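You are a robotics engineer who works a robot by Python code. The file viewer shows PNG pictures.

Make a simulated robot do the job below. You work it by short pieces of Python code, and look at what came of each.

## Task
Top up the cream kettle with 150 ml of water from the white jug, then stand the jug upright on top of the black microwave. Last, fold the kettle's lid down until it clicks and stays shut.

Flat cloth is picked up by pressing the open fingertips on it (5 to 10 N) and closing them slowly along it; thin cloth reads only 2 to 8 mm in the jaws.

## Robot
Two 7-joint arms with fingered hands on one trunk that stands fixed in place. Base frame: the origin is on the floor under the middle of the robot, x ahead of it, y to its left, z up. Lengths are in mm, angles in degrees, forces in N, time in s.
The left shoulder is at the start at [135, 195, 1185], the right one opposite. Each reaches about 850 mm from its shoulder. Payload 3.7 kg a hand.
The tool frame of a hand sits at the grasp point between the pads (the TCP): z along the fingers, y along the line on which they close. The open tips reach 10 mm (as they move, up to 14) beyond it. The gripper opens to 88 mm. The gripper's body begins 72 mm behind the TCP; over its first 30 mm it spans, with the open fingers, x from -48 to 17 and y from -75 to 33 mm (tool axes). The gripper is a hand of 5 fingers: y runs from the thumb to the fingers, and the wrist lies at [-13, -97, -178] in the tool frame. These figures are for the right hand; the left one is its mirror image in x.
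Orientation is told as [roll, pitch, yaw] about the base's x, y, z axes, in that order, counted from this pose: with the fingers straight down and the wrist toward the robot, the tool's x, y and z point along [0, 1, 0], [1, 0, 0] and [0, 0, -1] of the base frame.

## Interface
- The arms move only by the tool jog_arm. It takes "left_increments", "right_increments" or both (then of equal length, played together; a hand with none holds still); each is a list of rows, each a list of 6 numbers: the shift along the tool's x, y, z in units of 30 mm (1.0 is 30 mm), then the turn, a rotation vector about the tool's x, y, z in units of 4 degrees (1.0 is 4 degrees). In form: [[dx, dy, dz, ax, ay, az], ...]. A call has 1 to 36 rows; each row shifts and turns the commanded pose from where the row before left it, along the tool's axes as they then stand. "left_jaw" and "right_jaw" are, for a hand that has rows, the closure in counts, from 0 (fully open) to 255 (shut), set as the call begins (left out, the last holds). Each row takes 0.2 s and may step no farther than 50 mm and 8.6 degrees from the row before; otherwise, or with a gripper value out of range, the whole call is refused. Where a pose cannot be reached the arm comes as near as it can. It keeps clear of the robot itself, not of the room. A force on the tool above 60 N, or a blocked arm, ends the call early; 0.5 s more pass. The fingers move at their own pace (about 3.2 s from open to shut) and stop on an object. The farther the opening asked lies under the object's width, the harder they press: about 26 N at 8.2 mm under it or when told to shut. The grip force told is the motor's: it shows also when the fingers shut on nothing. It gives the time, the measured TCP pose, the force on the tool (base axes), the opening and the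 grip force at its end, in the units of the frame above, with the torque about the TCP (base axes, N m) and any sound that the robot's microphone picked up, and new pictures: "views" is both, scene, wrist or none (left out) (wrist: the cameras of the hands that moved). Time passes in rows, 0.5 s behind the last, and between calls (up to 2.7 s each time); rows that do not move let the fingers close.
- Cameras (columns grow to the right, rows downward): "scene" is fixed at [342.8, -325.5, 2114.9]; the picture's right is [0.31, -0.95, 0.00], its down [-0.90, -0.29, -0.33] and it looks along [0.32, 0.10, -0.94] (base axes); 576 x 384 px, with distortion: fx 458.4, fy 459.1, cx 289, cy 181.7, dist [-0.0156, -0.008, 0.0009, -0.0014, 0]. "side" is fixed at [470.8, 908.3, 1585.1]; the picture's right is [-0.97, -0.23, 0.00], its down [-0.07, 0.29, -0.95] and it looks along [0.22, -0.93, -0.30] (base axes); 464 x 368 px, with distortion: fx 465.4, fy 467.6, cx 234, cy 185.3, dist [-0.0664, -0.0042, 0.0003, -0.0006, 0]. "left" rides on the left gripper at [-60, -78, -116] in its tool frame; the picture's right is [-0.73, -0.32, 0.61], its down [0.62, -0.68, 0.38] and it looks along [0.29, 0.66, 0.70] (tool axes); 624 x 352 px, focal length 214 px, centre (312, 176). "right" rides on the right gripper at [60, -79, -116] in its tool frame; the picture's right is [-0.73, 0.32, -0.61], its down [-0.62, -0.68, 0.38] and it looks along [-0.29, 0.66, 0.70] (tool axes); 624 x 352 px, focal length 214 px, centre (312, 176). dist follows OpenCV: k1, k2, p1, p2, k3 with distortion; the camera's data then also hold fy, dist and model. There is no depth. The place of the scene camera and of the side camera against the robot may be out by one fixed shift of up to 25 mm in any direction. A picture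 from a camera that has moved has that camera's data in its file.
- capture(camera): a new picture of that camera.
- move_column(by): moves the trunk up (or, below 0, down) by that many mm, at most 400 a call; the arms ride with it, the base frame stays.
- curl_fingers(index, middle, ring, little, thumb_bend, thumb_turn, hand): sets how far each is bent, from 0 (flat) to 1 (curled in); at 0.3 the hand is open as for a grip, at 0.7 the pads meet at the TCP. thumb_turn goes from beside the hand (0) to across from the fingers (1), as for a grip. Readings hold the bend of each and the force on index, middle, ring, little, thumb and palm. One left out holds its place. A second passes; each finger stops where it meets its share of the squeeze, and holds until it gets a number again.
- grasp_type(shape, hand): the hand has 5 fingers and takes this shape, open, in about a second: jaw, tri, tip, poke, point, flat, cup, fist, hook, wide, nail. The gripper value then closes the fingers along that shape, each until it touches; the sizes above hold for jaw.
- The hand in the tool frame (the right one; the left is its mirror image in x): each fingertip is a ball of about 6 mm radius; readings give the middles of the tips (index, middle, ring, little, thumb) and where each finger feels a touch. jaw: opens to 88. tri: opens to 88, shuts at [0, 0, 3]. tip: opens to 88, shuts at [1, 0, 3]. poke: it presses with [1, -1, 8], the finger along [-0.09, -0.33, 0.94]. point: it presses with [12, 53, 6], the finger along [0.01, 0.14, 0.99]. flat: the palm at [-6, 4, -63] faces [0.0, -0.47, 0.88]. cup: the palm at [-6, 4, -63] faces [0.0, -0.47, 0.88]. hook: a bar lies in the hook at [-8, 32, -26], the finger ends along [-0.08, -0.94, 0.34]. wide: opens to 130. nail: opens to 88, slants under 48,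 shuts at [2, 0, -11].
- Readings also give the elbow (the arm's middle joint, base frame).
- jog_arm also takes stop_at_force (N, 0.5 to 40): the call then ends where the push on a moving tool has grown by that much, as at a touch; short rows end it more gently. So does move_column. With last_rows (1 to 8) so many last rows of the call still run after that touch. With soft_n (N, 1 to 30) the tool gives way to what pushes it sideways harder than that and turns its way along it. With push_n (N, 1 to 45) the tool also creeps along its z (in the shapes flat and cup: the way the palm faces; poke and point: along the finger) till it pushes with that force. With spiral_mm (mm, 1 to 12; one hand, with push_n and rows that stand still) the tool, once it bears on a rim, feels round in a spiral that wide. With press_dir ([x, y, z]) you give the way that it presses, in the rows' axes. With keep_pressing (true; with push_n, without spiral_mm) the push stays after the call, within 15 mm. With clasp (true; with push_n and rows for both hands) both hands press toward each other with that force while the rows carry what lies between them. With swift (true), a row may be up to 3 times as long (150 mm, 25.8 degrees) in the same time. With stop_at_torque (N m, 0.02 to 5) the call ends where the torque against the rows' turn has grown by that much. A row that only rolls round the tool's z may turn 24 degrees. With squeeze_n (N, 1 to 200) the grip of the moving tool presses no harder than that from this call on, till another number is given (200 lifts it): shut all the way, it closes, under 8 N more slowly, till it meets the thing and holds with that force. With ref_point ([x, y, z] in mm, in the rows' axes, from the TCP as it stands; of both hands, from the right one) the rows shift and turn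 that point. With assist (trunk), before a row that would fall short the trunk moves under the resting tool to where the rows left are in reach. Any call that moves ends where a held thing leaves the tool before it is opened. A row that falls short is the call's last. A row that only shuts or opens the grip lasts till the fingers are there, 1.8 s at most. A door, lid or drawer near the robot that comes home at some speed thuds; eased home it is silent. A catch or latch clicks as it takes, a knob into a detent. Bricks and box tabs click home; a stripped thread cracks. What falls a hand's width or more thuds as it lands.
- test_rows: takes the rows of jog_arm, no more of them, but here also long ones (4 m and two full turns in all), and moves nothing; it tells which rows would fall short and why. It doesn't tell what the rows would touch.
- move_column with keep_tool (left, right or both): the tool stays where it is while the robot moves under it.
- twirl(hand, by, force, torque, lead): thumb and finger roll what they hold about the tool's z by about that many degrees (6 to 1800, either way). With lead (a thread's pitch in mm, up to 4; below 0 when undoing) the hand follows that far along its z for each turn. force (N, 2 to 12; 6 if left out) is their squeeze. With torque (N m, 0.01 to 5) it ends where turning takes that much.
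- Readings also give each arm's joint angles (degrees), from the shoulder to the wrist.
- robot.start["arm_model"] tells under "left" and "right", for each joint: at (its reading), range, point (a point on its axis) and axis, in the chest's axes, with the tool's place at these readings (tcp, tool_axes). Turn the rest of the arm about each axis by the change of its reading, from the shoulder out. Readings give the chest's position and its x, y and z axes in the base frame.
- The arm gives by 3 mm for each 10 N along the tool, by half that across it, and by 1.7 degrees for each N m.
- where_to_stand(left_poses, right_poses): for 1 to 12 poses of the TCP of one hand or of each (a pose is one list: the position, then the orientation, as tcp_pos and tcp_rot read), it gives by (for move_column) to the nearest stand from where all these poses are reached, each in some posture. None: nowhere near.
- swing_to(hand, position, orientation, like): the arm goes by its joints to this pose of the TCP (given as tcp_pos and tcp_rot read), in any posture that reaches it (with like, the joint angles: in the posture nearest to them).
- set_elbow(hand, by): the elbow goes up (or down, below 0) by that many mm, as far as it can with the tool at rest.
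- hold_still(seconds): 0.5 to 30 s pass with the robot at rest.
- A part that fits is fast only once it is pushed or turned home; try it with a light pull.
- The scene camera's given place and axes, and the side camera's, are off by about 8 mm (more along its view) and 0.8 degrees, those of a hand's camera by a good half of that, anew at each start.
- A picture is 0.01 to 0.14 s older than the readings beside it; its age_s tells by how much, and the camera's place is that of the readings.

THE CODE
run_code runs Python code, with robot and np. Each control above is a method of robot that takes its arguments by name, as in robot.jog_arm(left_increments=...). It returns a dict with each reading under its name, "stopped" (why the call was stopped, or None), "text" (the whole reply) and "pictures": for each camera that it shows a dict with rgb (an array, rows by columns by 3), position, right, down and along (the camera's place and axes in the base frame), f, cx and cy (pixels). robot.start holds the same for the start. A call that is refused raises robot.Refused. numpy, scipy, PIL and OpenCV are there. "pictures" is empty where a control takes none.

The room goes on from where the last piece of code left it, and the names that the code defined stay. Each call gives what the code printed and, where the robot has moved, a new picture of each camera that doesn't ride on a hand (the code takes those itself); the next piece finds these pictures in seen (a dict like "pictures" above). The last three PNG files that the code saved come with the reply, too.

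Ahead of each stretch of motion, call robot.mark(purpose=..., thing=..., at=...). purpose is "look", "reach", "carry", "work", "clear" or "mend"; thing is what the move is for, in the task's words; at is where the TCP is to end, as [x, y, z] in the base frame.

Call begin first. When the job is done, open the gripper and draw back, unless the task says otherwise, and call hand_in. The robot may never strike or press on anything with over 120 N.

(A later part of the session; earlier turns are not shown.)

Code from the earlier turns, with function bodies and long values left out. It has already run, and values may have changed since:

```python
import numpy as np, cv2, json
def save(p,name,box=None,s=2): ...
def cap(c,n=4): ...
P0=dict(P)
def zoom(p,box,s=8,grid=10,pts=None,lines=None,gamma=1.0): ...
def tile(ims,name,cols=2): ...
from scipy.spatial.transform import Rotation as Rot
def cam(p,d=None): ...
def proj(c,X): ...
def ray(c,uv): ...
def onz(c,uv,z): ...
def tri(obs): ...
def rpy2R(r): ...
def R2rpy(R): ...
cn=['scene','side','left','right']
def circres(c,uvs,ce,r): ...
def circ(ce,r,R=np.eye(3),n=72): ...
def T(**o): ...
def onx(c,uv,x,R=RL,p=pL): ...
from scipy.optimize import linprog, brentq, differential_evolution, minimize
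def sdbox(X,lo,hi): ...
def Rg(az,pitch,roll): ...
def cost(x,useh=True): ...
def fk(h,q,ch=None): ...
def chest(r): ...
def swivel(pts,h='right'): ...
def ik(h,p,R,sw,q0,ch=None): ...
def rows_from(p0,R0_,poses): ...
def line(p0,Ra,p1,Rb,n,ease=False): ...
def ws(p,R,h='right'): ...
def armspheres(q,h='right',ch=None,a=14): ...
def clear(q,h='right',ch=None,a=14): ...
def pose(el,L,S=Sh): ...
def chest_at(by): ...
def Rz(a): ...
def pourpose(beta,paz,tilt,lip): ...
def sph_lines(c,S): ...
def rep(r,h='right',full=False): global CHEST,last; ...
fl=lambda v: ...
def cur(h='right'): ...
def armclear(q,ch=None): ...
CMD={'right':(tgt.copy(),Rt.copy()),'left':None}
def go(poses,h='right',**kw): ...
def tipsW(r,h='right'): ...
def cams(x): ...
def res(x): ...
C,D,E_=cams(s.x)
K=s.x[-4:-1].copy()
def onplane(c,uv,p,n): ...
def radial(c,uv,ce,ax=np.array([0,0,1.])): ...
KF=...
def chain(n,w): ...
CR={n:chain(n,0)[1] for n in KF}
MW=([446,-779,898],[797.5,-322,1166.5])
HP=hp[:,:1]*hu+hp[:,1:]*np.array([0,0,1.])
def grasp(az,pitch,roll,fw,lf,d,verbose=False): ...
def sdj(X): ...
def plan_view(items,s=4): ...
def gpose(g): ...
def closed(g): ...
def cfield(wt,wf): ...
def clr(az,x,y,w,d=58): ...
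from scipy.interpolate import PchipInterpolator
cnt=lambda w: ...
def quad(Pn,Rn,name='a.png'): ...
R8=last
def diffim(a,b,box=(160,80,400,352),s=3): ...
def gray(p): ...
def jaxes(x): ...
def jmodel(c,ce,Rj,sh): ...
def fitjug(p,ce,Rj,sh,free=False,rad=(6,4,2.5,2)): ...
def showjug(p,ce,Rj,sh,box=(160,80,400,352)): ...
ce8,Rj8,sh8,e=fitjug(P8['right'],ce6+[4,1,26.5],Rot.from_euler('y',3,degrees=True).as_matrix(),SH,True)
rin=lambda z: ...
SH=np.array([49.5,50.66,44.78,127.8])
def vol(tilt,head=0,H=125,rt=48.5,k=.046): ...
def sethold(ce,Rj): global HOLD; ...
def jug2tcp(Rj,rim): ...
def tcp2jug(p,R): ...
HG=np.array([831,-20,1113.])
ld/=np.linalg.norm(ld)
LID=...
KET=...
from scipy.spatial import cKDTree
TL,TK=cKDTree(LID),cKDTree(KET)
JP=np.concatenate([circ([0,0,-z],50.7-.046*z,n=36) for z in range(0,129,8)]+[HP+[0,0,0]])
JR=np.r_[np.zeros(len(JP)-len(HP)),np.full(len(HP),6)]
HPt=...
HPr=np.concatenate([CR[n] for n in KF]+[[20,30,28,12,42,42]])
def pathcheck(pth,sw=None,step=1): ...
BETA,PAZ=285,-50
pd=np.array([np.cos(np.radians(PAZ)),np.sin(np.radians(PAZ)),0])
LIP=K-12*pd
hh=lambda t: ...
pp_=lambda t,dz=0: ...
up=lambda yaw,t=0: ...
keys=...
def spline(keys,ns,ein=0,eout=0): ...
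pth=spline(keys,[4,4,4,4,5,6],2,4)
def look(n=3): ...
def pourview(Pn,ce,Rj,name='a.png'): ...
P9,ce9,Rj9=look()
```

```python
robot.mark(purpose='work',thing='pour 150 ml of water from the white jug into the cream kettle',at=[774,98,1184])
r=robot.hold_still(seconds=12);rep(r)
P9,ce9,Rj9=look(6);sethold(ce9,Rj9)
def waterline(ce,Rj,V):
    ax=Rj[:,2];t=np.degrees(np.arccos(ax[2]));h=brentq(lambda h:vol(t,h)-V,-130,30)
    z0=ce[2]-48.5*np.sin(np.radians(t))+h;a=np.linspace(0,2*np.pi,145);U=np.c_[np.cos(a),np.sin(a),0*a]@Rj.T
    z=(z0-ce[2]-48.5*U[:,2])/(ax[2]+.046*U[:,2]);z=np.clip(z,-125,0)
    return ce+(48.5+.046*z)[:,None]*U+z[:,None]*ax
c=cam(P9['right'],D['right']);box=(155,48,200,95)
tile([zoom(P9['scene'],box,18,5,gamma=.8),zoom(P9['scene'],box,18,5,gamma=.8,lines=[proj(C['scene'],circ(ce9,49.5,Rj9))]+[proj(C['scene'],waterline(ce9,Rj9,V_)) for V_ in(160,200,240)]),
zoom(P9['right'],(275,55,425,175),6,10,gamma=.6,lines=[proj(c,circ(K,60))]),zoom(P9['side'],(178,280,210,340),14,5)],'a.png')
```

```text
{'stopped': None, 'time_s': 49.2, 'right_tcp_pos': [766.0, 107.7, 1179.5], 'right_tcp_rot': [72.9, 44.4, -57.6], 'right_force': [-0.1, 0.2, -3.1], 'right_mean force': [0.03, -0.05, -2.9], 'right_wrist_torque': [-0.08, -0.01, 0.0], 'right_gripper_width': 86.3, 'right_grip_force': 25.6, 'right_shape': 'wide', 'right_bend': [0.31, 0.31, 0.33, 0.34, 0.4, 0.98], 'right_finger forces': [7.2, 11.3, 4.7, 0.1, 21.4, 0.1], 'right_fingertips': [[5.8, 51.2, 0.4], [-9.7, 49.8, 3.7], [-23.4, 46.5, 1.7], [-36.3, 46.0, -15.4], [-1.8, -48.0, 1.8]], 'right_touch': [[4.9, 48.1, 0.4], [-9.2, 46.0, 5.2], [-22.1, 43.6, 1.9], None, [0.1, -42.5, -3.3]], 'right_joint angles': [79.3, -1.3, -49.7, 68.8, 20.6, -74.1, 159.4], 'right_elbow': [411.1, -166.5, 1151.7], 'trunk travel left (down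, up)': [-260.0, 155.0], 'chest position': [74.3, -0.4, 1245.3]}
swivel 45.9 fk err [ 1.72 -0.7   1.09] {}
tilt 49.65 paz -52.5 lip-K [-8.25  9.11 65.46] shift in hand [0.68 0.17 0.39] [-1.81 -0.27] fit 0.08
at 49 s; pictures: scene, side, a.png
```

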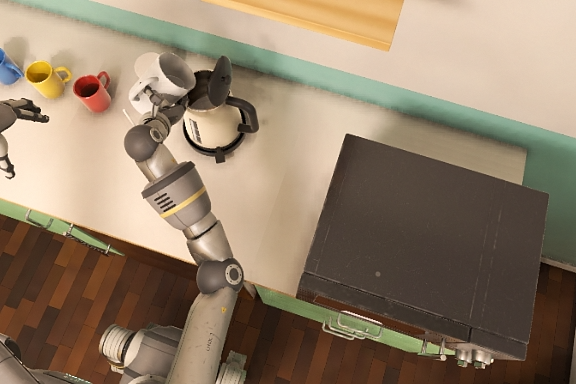

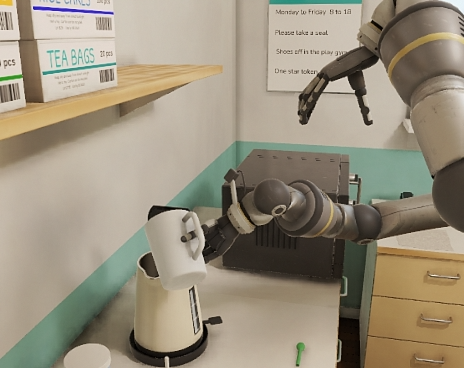

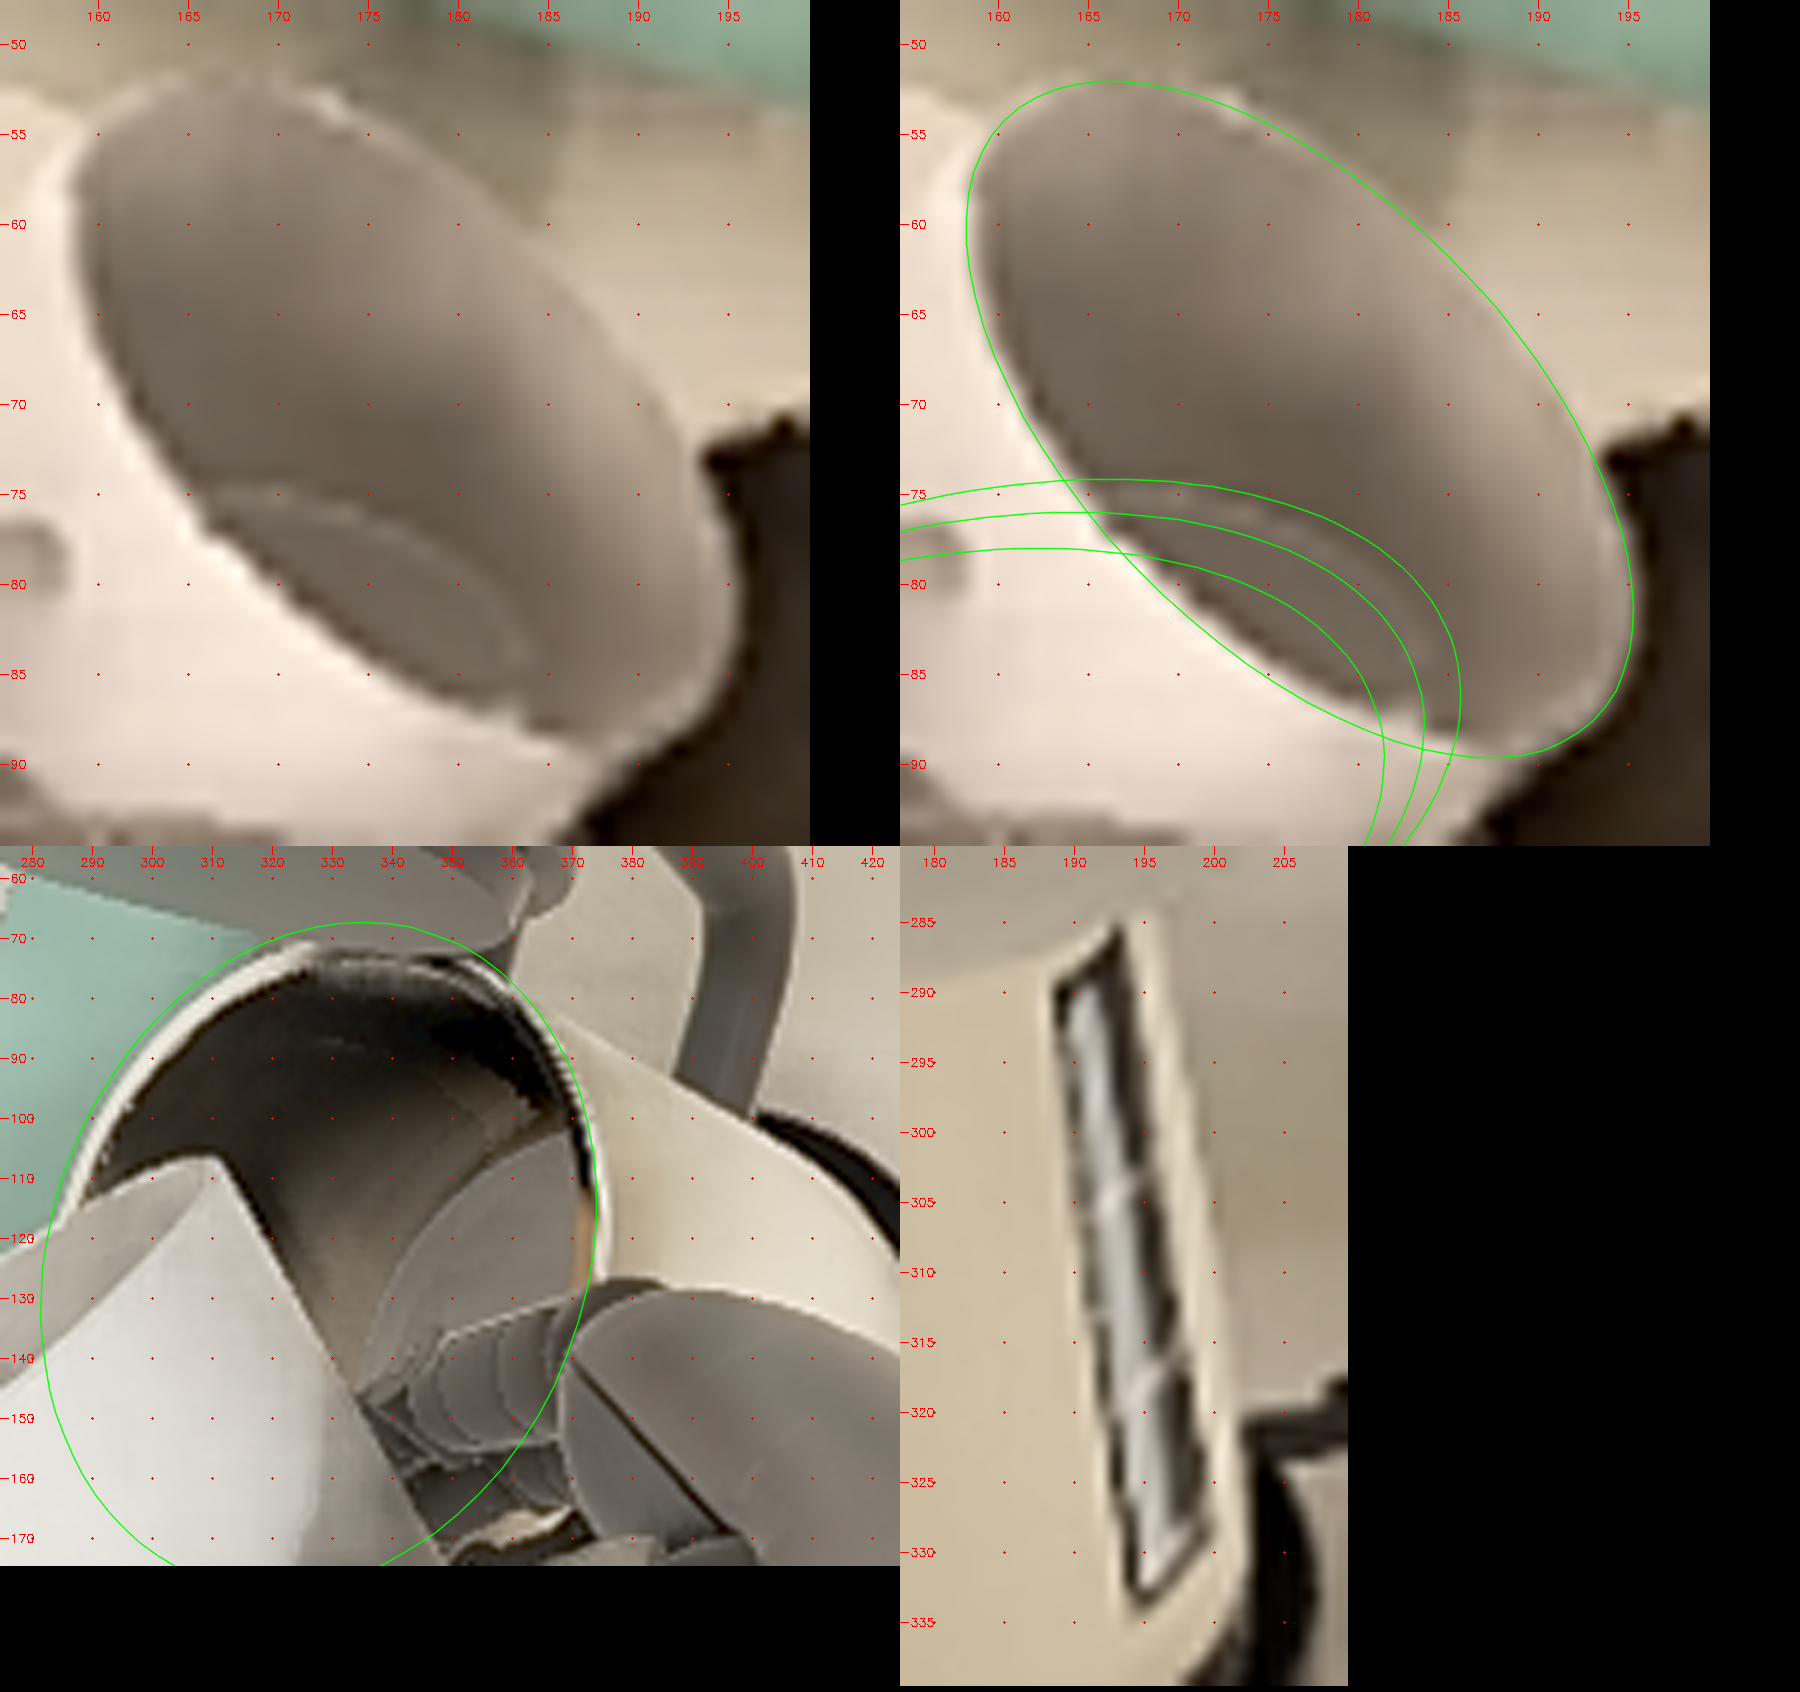

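```python
PAZ=-52
ts=[53,57,60.5,63,64.5]+list(np.linspace(65.3,74,14))
pth=[pp_(t) for t in ts];pathcheck(pth,step=6)
print(robot.test_rows(right_increments=rows_from(*CMD['right'],pth+[pp_(77),pp_(80)]))['text'][:200]);print(np.round(rows_from(*CMD['right'],pth)[:3],2))
r=go(pth,views='both');Pm=r['pictures']
r=robot.hold_still(seconds=3);rep(r)
Pm2={c:cap(c,1) for c in ['right','scene']}
r=robot.hold_still(seconds=10);rep(r)
P10,ce10,Rj10=look(4)
tile([zoom(p['right'],(240,20,420,190),3,20,gamma=.7) for p in(Pm,Pm2,P10)]+[zoom(p['scene'],(150,45,240,135),6,10,gamma=.7) for p in(Pm,Pm2,P10)],'a.png',3)
```

```text
0 [ 766.  107. 1177.] tilt 53 lid (43, 51) ket (19, 17) mw 358 343 arm [108. 201.] [ 80.  -1. -50.  68.  23. -75. 161.] 0
6 [ 769.  104. 1180.] tilt 66 lid (40, 46) ket (21, 17) mw 354 326 arm [ 99. 213.] [ 82.   0. -48.  65.  35. -73. 164.] 0
12 [ 770.  103. 1181.] tilt 70 lid (39, 44) ket (21, 18) mw 353 320 arm [ 96. 216.] [ 82.   1. -48.  64.  39. -73. 165.] 0
18 [ 771.  101. 1182.] tilt 74 lid (37, 42) ket (22, 19) mw 351 313 arm [ 93. 220.] [ 83.   1. -47.  63.  43. -72. 166.] 0
every row is in reach
right fingertips at the last pose, as now bent (base frame): [[783.0, 81.0, 1137.0], [773.0, 93.0, 1135.0], [761.0, 99.0, 1135.0], [741.0, 95.0, 1135.0], [770.0, 111.0, 1231.0]]
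[[-0.06  0.06  0.03 -0.12 -0.16  0.84]
 [ 0.03  0.   -0.01  0.23 -0.09  0.97]
 [ 0.04  0.   -0.01  0.21 -0.08  0.85]]
{'stopped': None, 'time_s': 53.4, 'right_tcp_pos': [771.2, 101.8, 1181.1], 'right_tcp_rot': [63.5, 68.1, -65.9], 'right_force': [0.8, 0.8, -2.5], 'right_wrist_torque': [-0.04, 0.03, -0.02], 'right_gripper_width': 87.1, 'right_grip_force': 25.8, 'right_shape': 'wide', 'right_bend': [0.29, 0.29, 0.31, 0.38, 0.31, 0.98], 'right_finger forces': [14.3, 10.7, 2.6, 0.1, 26.4, 0.1], 'right_fingertips': [[5.8, 52.7, -0.6], [-9.3, 51.0, 3.0], [-23.1, 48.7, -0.2], [-36.1, 42.0, -12.9], [0.3, -44.7, 2.8]], 'right_touch': [[6.1, 50.0, -2.1], [-9.7, 47.9, 3.6], [-21.6, 45.1, 1.0], None, [0.0, -40.1, -5.7]], 'right_joint angles': [80.5, -1.5, -41.3, 62.2, 37.8, -74.1, 162.3], 'right_elbow': [415.8, -163.4, 1162.2], "right joints allow a turn about the tool's z of": [70.0, -130.0], 'trunk travel left (down, up)': [-260.0, 155.0], 'chest position': [74.0, -0.4, 1245.7]}
swivel 38.7 fk err [ 1.48 -2.14  0.81] {}
track err [-0.24  1.13 -1.29] [-0.11 -0.15 -0.05]
{'stopped': None, 'time_s': 57.1, 'right_tcp_pos': [771.1, 101.6, 1181.4], 'right_tcp_rot': [63.6, 68.2, -65.8], 'right_force': [-0.5, 0.3, -2.3], 'right_mean force': [0.14, -0.09, -2.04], 'right_wrist_torque': [-0.03, 0.02, -0.01], 'right_gripper_width': 87.1, 'right_grip_force': 25.5, 'right_shape': 'wide', 'right_bend': [0.29, 0.29, 0.31, 0.38, 0.31, 0.98], 'right_finger forces': [14.3, 10.6, 2.7, 0.1, 26.5, 0.1], 'right_fingertips': [[5.8, 52.7, -0.6], [-9.3, 51.0, 3.0], [-23.1, 48.7, -0.2], [-36.1, 42.0, -12.9], [0.3, -44.7, 2.8]], 'right_touch': [[5.4, 50.8, -1.5], [-9.3, 48.1, 3.9], [-22.6, 44.6, 0.3], None, [0.2, -40.4, -5.3]], 'right_joint angles': [80.5, -1.5, -41.3, 62.3, 37.8, -74.1, 162.3], 'right_elbow':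 [415.8, -163.4, 1162.2], 'trunk travel left (down, up)': [-260.0, 155.0], 'chest position': [73.9, -0.5, 1245.7]}
swivel 38.7 fk err [ 1.17 -1.67  1.09] {}
{'stopped': None, 'time_s': 68.5, 'right_tcp_pos': [771.1, 101.6, 1181.5], 'right_tcp_rot': [63.6, 68.2, -65.8], 'right_force': [0.4, 1.1, -1.8], 'right_mean force': [-0.04, 0.03, -1.86], 'right_wrist_torque': [-0.05, 0.01, 0.02], 'right_gripper_width': 87.1, 'right_grip_force': 25.8, 'right_shape': 'wide', 'right_bend': [0.29, 0.29, 0.31, 0.38, 0.31, 0.98], 'right_finger forces': [14.1, 10.6, 2.6, 0.0, 26.6, 0.0], 'right_fingertips': [[5.8, 52.7, -0.6], [-9.3, 51.0, 3.0], [-23.1, 48.7, -0.2], [-36.1, 42.0, -12.9], [0.3, -44.7, 2.8]], 'right_touch': [[5.6, 50.2, -0.9], [-9.0, 48.1, 4.3], [-21.8, 44.6, 0.6], None, [0.0, -40.3, -5.0]], 'right_joint angles': [80.5, -1.5, -41.3, 62.3, 37.8, -74.1, 162.3], 'right_elbow': [415.8, -163.4, 1162.2], 'trunk travel left (down, up)': [-260.0, 155.0], 'chest position': [73.9, -0.5, 1245.7]}
swivel 38.7 fk err [ 1.16 -1.67  1.06] {}
tilt 73.48 paz -50.5 lip-K [-5.02  9.56 32.92] shift in hand [ 2.52 -0.43 -1.93] [1.39 0.82] fit 0.08
at 69 s; pictures: scene, side, a.png
```

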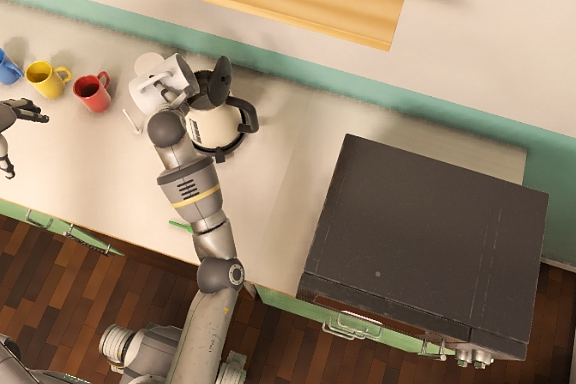

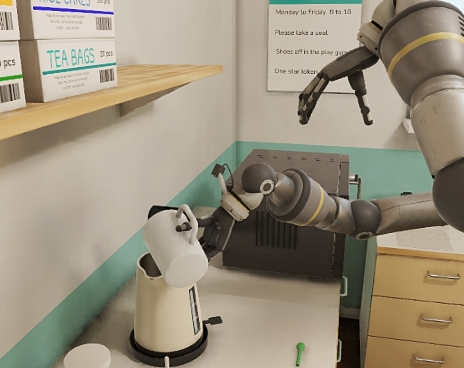

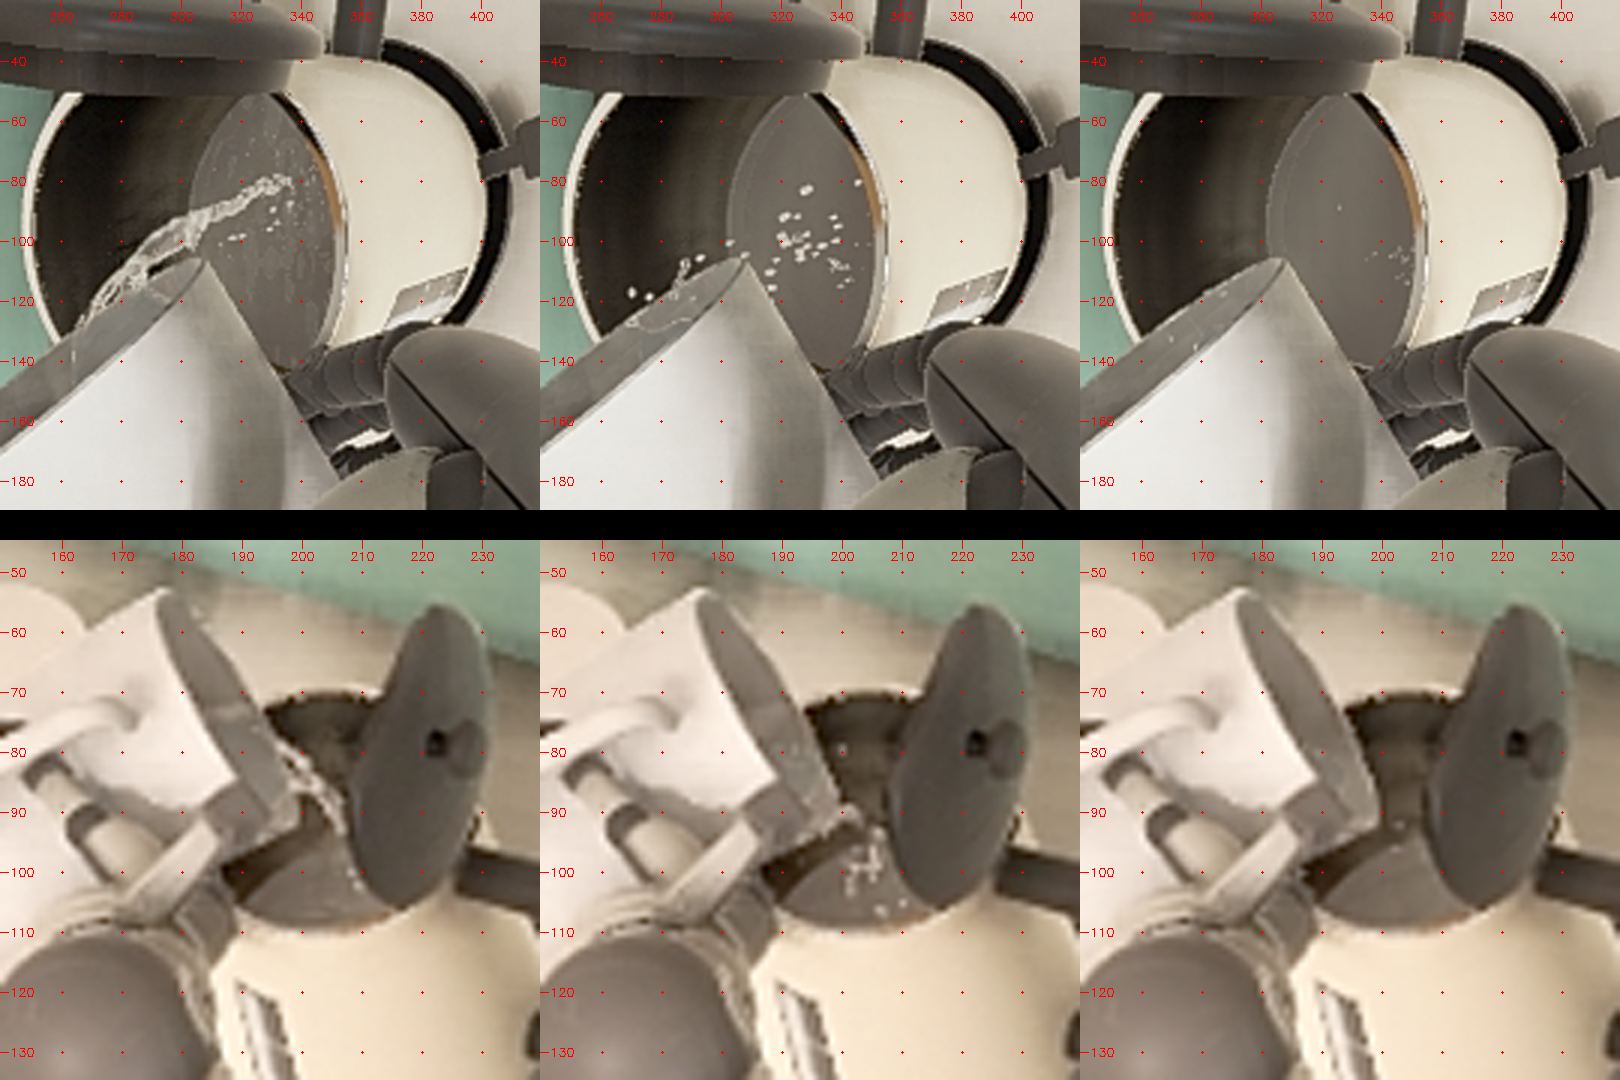

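```python
r=go([pp_(t,1) for t in np.linspace(74,78.5,7)[1:]]+[pp_(78.5,1)]*16,views='wrist');Pm=r['pictures']
r=robot.hold_still(seconds=12);rep(r)
P11,ce11,Rj11=look(4)
tile([zoom(p['right'],(230,10,420,190),4,20,gamma=.7) for p in(Pm,P11)]+[zoom(P11['scene'],(120,40,280,190),5,20,gamma=1),zoom(P11['side'],(100,190,280,368),4,20)],'a.png',2)
```

```text
{'stopped': None, 'time_s': 73.0, 'right_tcp_pos': [774.5, 97.5, 1184.8], 'right_tcp_rot': [59.9, 72.7, -69.2], 'right_force': [-0.8, -0.5, -2.8], 'right_mean force': [0.06, 0.01, -1.44], 'right_wrist_torque': [-0.06, -0.05, -0.02], 'right_gripper_width': 87.1, 'right_grip_force': 25.6, 'right_shape': 'wide', 'right_bend': [0.29, 0.29, 0.31, 0.38, 0.31, 0.98], 'right_finger forces': [14.1, 10.4, 2.6, 0.0, 26.6, 0.1], 'right_fingertips': [[5.8, 52.7, -0.6], [-9.3, 51.0, 3.0], [-23.1, 48.7, -0.2], [-36.1, 42.0, -12.9], [0.4, -46.0, 2.8]], 'right_touch': [[5.9, 51.0, -1.7], [-7.9, 48.4, 5.2], [-21.8, 44.5, 0.6], None, [1.0, -40.2, -5.2]], 'right_joint angles': [80.8, -1.9, -38.7, 60.4, 40.6, -74.3, 162.0], 'right_elbow': [415.3, -166.3, 1165.1], "right joints allow a turn about the tool's z of": [70.0, -130.0], 'trunk travel left (down, up)': [-260.0, 155.0], 'chest position': [73.9, -0.5, 1245.7]}
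swivel 36.3 fk err [-0.11  0.11  1.39] {}
track err [ 1.16 -0.74 -0.32] [ 0.13 -0.05  0.04]
{'stopped': None, 'time_s': 85.6, 'right_tcp_pos': [774.5, 97.5, 1184.8], 'right_tcp_rot': [59.9, 72.7, -69.2], 'right_force': [-0.4, 0.6, -1.0], 'right_mean force': [-0.01, -0.08, -1.45], 'right_wrist_torque': [-0.02, -0.01, 0.01], 'right_gripper_width': 87.1, 'right_grip_force': 25.9, 'right_shape': 'wide', 'right_bend': [0.29, 0.29, 0.31, 0.38, 0.31, 0.98], 'right_finger forces': [14.0, 10.5, 2.5, 0.1, 26.6, 0.1], 'right_fingertips': [[5.8, 52.7, -0.6], [-9.3, 51.0, 3.0], [-23.1, 48.7, -0.2], [-36.1, 42.0, -12.9], [0.4, -46.0, 2.8]], 'right_touch': [[5.2, 48.6, -2.1], [-9.1, 48.3, 4.2], [-21.4, 45.3, 2.0], None, [0.7, -39.4, -4.7]], 'right_joint angles': [80.8, -1.9, -38.7, 60.4, 40.6, -74.3, 162.0], 'right_elbow': [415.3, -166.3, 1165.1], 'trunk travel left (down, up)': [-260.0, 155.0], 'chest position': [73.8, -0.5, 1245.7]}
swivel 36.3 fk err [-0.14  0.11  1.39] {}
tilt 78.21 paz -50.7 lip-K [-5.04  8.34 29.92] shift in hand [ 1.15 -0.09 -2.51] [1.16 0.69] fit 0.13
at 89 s; pictures: scene, side, a.png
```

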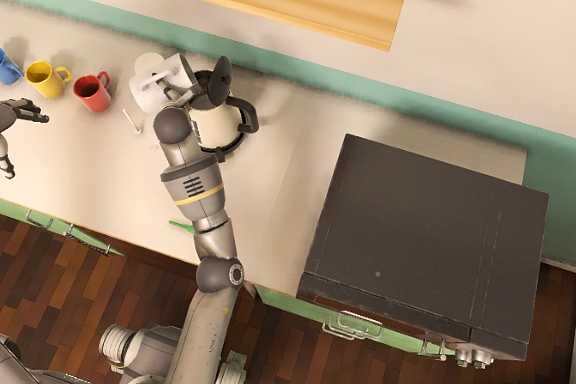

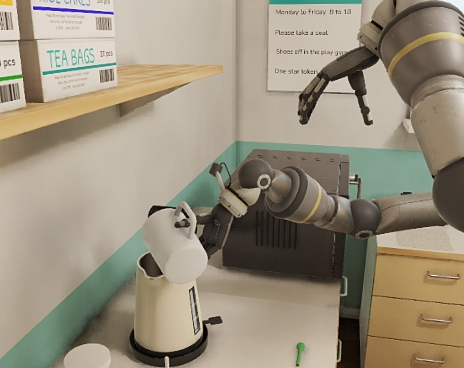

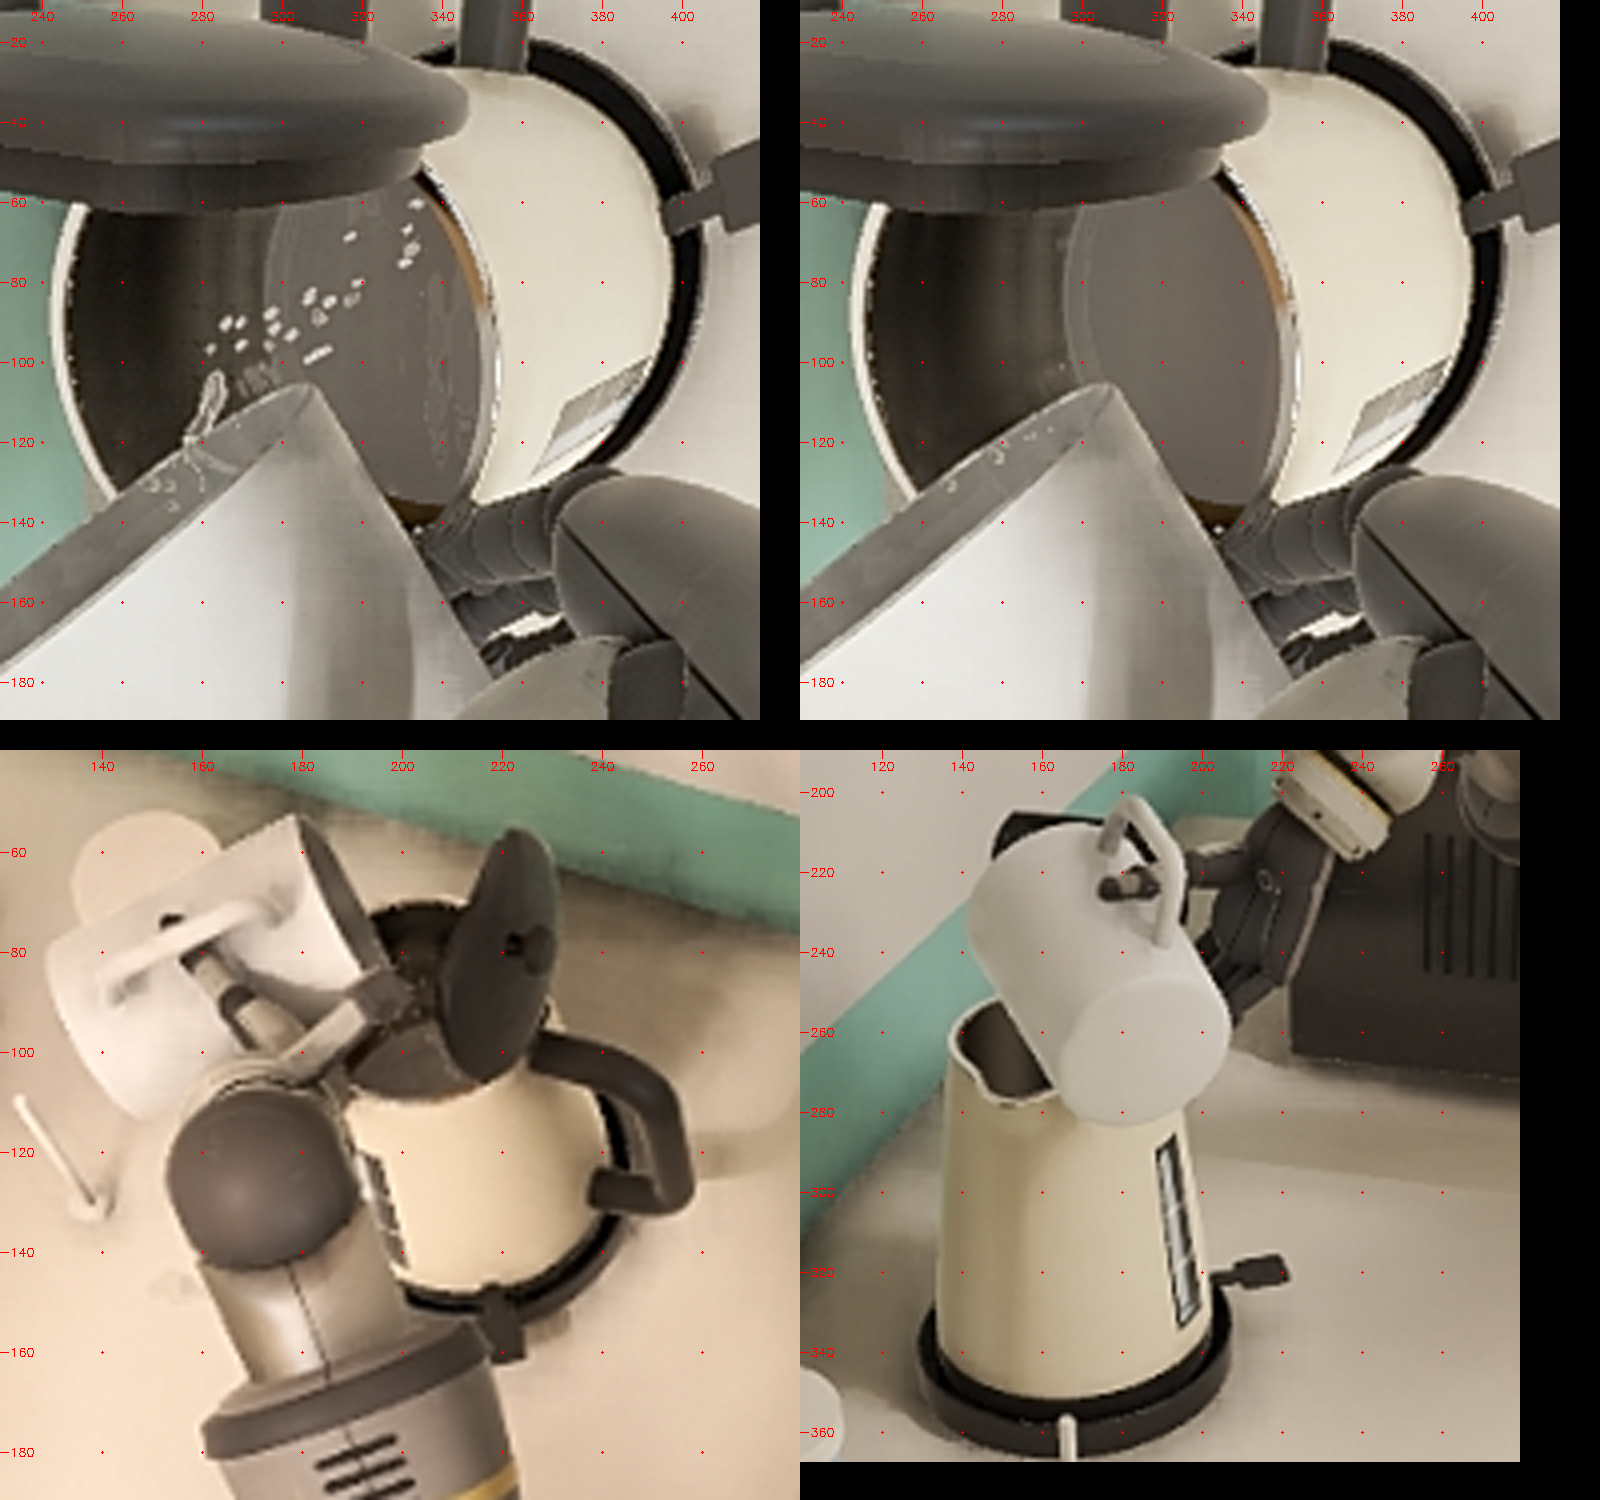

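```python
HOLDp=HOLD
ut=[pp_(t,d) for t,d in[(64,3),(50,6)]]
p8,R8_=np.array(R8['right_tcp_pos']),rpy2R(R8['right_tcp_rot'])
HOLD=(R8_.T@(ce8-p8),R8_.T@Rj8)
PL=np.array([588,-432,1166.5+127.8]);YAW=5
pp1,RP=jug2tcp(Rz(YAW),PL+[0,0,30]);print(pp1,R2rpy(RP))
keys=[CMD['right']]+ut+[([722,103,1197],up(25,28)),([665,55,1215],up(20,6)),([592,-70,1250],up(12)),([566,-220,1275],up(10)),([568,-350,1278],up(7)),(pp1,RP)]
pth=spline(keys,[3,3,4,4,5,5,4,4],1,3);print(len(pth))
pathcheck(pth,step=2)
for sw in (15,30,45,60,75):
    q=np.array(last['right_joint angles']);o=[]
    for p,R in pth[10::2]+pth[-1:]:
        q,e=ik('right',p,R,sw,q);o.append(int(armclear(q)[0]))
    q,e=ik('right',pp1-[0,0,30],RP,sw,q);print(sw,o,int(armclear(q)[0]),q.round())
rows=np.array(rows_from(*CMD['right'],pth));print(np.linalg.norm(rows[:,:3],axis=1).max()*30,np.linalg.norm(rows[:,3:],axis=1).max()*4)
print(robot.test_rows(right_increments=rows.tolist())['text'])
```

```text
[ 577.98 -430.69 1266.04] [ 78.67  -5.16 -75.35]
34
0 [ 772.  100. 1184.] tilt 76 lid (34, 41) ket (24, 21) mw 349 310 arm [109. 205.] [ 80.  -2. -39.  62.  38. -75. 162.] 0
2 [ 769.  104. 1182.] tilt 67 lid (38, 46) ket (24, 19) mw 353 326 arm [117. 197.] [ 79.  -4. -40.  65.  29. -76. 160.] 0
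4 [ 767.  107. 1182.] tilt 57 lid (41, 50) ket (24, 21) mw 356 340 arm [125. 190.] [ 77.  -5. -41.  67.  21. -77. 157.] 0
6 [ 764.  107. 1183.] tilt 48 lid (41, 52) ket (24, 21) mw 359 350 arm [131. 180.] [ 76.  -6. -42.  69.  12. -77. 153.] 0
8 [ 743.  106. 1190.] tilt 36 lid (42, 58) ket (34, 36) mw 361 349 arm [129. 160.] [ 72.  -5. -44.  78.   2. -80. 149.] 0
10 [ 716.  101. 1199.] tilt 25 lid (55, 66) ket (47, 59) mw 365 346 arm [128. 141.] [ 68.  -4. -46.  87.  -8. -83. 144.] 0
12 [ 687.   79. 1208.] tilt 12 lid (67, 68) ket (52, 88) mw 353 329 arm [121. 121.] [ 63.  -2. -48.  96. -19. -86. 137.] 0
14 [ 657.   46. 1218.] tilt 5 lid (73, 87) ket (72, 125) mw 324 299 arm [110. 110.] [ 60.   1. -48. 105. -26. -91. 131.] 0
16 [ 624.   -0. 1232.] tilt 2 lid (92, 131) ket (111, 176) mw 278 257 arm [ 94. 106.] [ 58.   5. -46. 116. -29. -98. 125.] 0
18 [ 597.  -56. 1247.] tilt 0 lid (126, 184) ket (156, 231) mw 221 207 arm [ 73. 106.] [  56.   11.  -43.  126.  -29. -102.  120.] 0
20 [ 581. -113. 1259.] tilt 0 lid (163, 221) ket (198, 265) mw 165 160 arm [ 48. 112.] [  54.   17.  -36.  133.  -24. -103.  117.] 0
22 [ 569. -173. 1271.] tilt 0 lid (208, 256) ket (242, 302) mw 109 114 arm [ 47. 126.] [  52.   25.  -27.  139.  -15. -103.  115.] 0
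24 [ 566. -236. 1276.] tilt 0 lid (256, 292) ket (272, 338) mw 56 80 arm [ 45. 147.] [ 47.  33. -16. 140.  -5. -98. 115.] 0
26 [ 567. -305. 1277.] tilt 0 lid (310, 337) ket (309, 364) mw 41 77 arm [ 54. 177.] [ 40.  41.  -4. 138.   4. -90. 114.] 0
28 [ 569. -362. 1278.] tilt 0 lid (358, 379) ket (345, 391) mw 41 77 arm [ 65. 204.] [ 34.  45.   6. 134.  11. -82. 113.] 0
30 [ 573. -406. 1273.] tilt 0 lid (394, 410) ket (372, 411) mw 36 72 arm [ 67. 222.] [ 30.  47.  13. 129.  14. -76. 111.] 0
32 [ 577. -427. 1267.] tilt 0 lid (412, 425) ket (385, 420) mw 31 66 arm [ 65. 229.] [ 27.  48.  15. 127.  15. -72. 110.] 0
33 [ 578. -431. 1266.] tilt 0 lid (415, 427) ket (387, 421) mw 29 65 arm [ 64. 230.] [ 27.  48.  16. 126.  15. -72. 110.] 0
15 [192, 192, 188, 178, 161, 134, 98, 65, 43, 45, 46, 45, 45] 43 [ 30.  28.  23. 126.  11. -72.  90.]
30 [145, 140, 131, 116, 97, 70, 54, 48, 48, 58, 61, 59, 58] 52 [ 24.  40.  19. 126.  12. -69. 104.]
45 [105, 96, 82, 64, 41, 25, 42, 44, 61, 74, 75, 72, 71] 60 [ 19.  53.  15. 126.  13. -66. 119.]
60 [75, 62, 45, 24, 0, 9, 35, 56, 78, 89, 89, 85, 84] 63 [ 13.  65.  12. 127.  12. -63. 134.]
75 [61, 43, 23, 1, -15, 11, 53, 78, 97, 103, 96, 89, 88] 63 [  4.  78.  13. 127.  11. -60. 149.]
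34.58998487178649 6.618492430326161
every row is in reach
right fingertips at the last pose, as now bent (base frame): [[592.0, -482.0, 1275.0], [592.0, -481.0, 1260.0], [587.0, -482.0, 1247.0], [570.0, -480.0, 1236.0], [569.0, -386.0, 1260.0]]
at 89 s; pictures: scene, side
```

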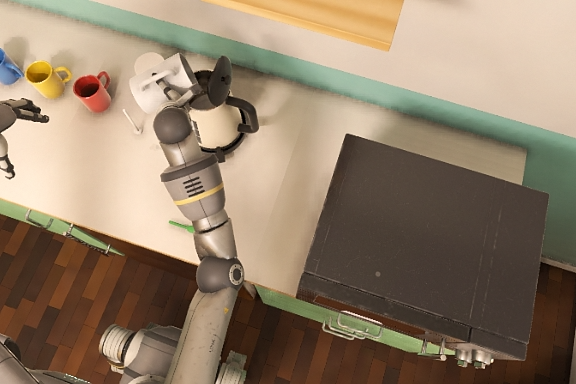

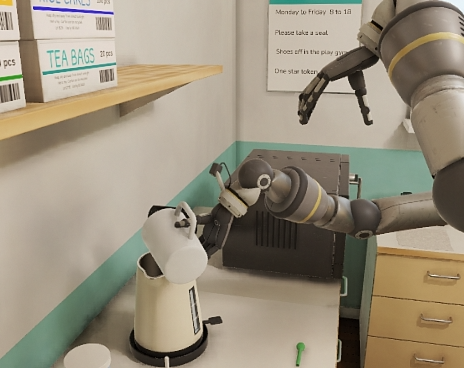

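```python
robot.mark(purpose='carry',thing='white jug onto the black microwave',at=[578,-431,1236])
keys=[CMD['right']]+ut+[([722,103,1195],up(25,28)),([672,65,1195],up(21,7)),([635,20,1195],up(18))]
pth=spline(keys,[3,3,4,4,2],1,1);pathcheck(pth,step=3)
r=go(pth)
P12,ce12,Rj12=look(4)
tile([zoom(P0['scene'],(110,40,290,220),5,20),zoom(P12['scene'],(110,40,290,220),5,20),zoom(P12['side'],(100,190,300,368),4,20),showjug(P12['right'],ce12,Rj12,SH)],'a.png')
```

```text
0 [ 772.  100. 1184.] tilt 76 lid (34, 41) ket (24, 21) mw 349 310 arm [109. 205.] [ 80.  -2. -39.  62.  38. -75. 162.] 0
3 [ 768.  105. 1182.] tilt 62 lid (40, 48) ket (24, 20) mw 355 334 arm [121. 193.] [ 78.  -4. -40.  66.  25. -77. 158.] 0
6 [ 764.  107. 1183.] tilt 48 lid (41, 52) ket (24, 21) mw 359 350 arm [131. 180.] [ 76.  -6. -42.  69.  12. -77. 153.] 0
9 [ 728.  104. 1194.] tilt 31 lid (48, 62) ket (41, 47) mw 363 348 arm [128. 150.] [ 69.  -4. -45.  83.  -3. -82. 147.] 0
12 [ 693.   85. 1195.] tilt 14 lid (63, 67) ket (47, 74) mw 355 333 arm [123. 119.] [ 63.  -2. -48.  94. -18. -85. 139.] 0
15 [ 645.   33. 1195.] tilt 2 lid (76, 95) ket (74, 126) mw 309 283 arm [104.  96.] [ 55.   4. -49. 109. -30. -89. 130.] 0
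16 [ 635.   20. 1195.] tilt 0 lid (81, 106) ket (84, 140) mw 295 270 arm [101.  93.] [ 54.   6. -49. 113. -32. -90. 128.] 0
{'stopped': None, 'time_s': 92.8, 'right_tcp_pos': [634.5, 18.5, 1194.9], 'right_tcp_rot': [78.7, -4.8, -62.4], 'right_force': [-0.2, -0.1, -0.8], 'right_wrist_torque': [0.04, 0.04, 0.01], 'right_gripper_width': 87.2, 'right_grip_force': 25.9, 'right_shape': 'wide', 'right_bend': [0.29, 0.29, 0.31, 0.38, 0.31, 0.98], 'right_finger forces': [13.2, 10.4, 2.5, 0.0, 27.0, 0.0], 'right_fingertips': [[5.8, 52.7, -0.6], [-9.3, 51.0, 3.0], [-23.1, 48.7, -0.2], [-36.1, 42.0, -12.9], [0.4, -46.0, 2.8]], 'right_touch': [[6.2, 49.5, -0.3], [-8.6, 47.8, 3.7], [-22.7, 45.2, 0.8], None, [1.2, -40.1, -4.6]], 'right_joint angles': [70.8, 16.4, -66.9, 112.9, -17.5, -99.1, 147.5], 'right_elbow': [387.6, -263.2, 1102.7], "right joints allow a turn about the tool's z of": [90.0, -220.0], 'trunk travel left (down, up)': [-260.0, 155.0], 'chest position': [74.0, -0.5, 1245.6]}
swivel 60.5 fk err [ 0.34 -0.74  1.93] {'a_mw': 29}
track err [-0.5 -1.5 -0.1] [ 0.33  0.14 -0.04]
tilt 0.55 paz 15.5 lip-K [-135.49  -10.87  143.32] shift in hand [ 3.67 -0.98  1.01] [0.52 0.34] fit 0.09
at 93 s; pictures: scene, side, a.png
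```

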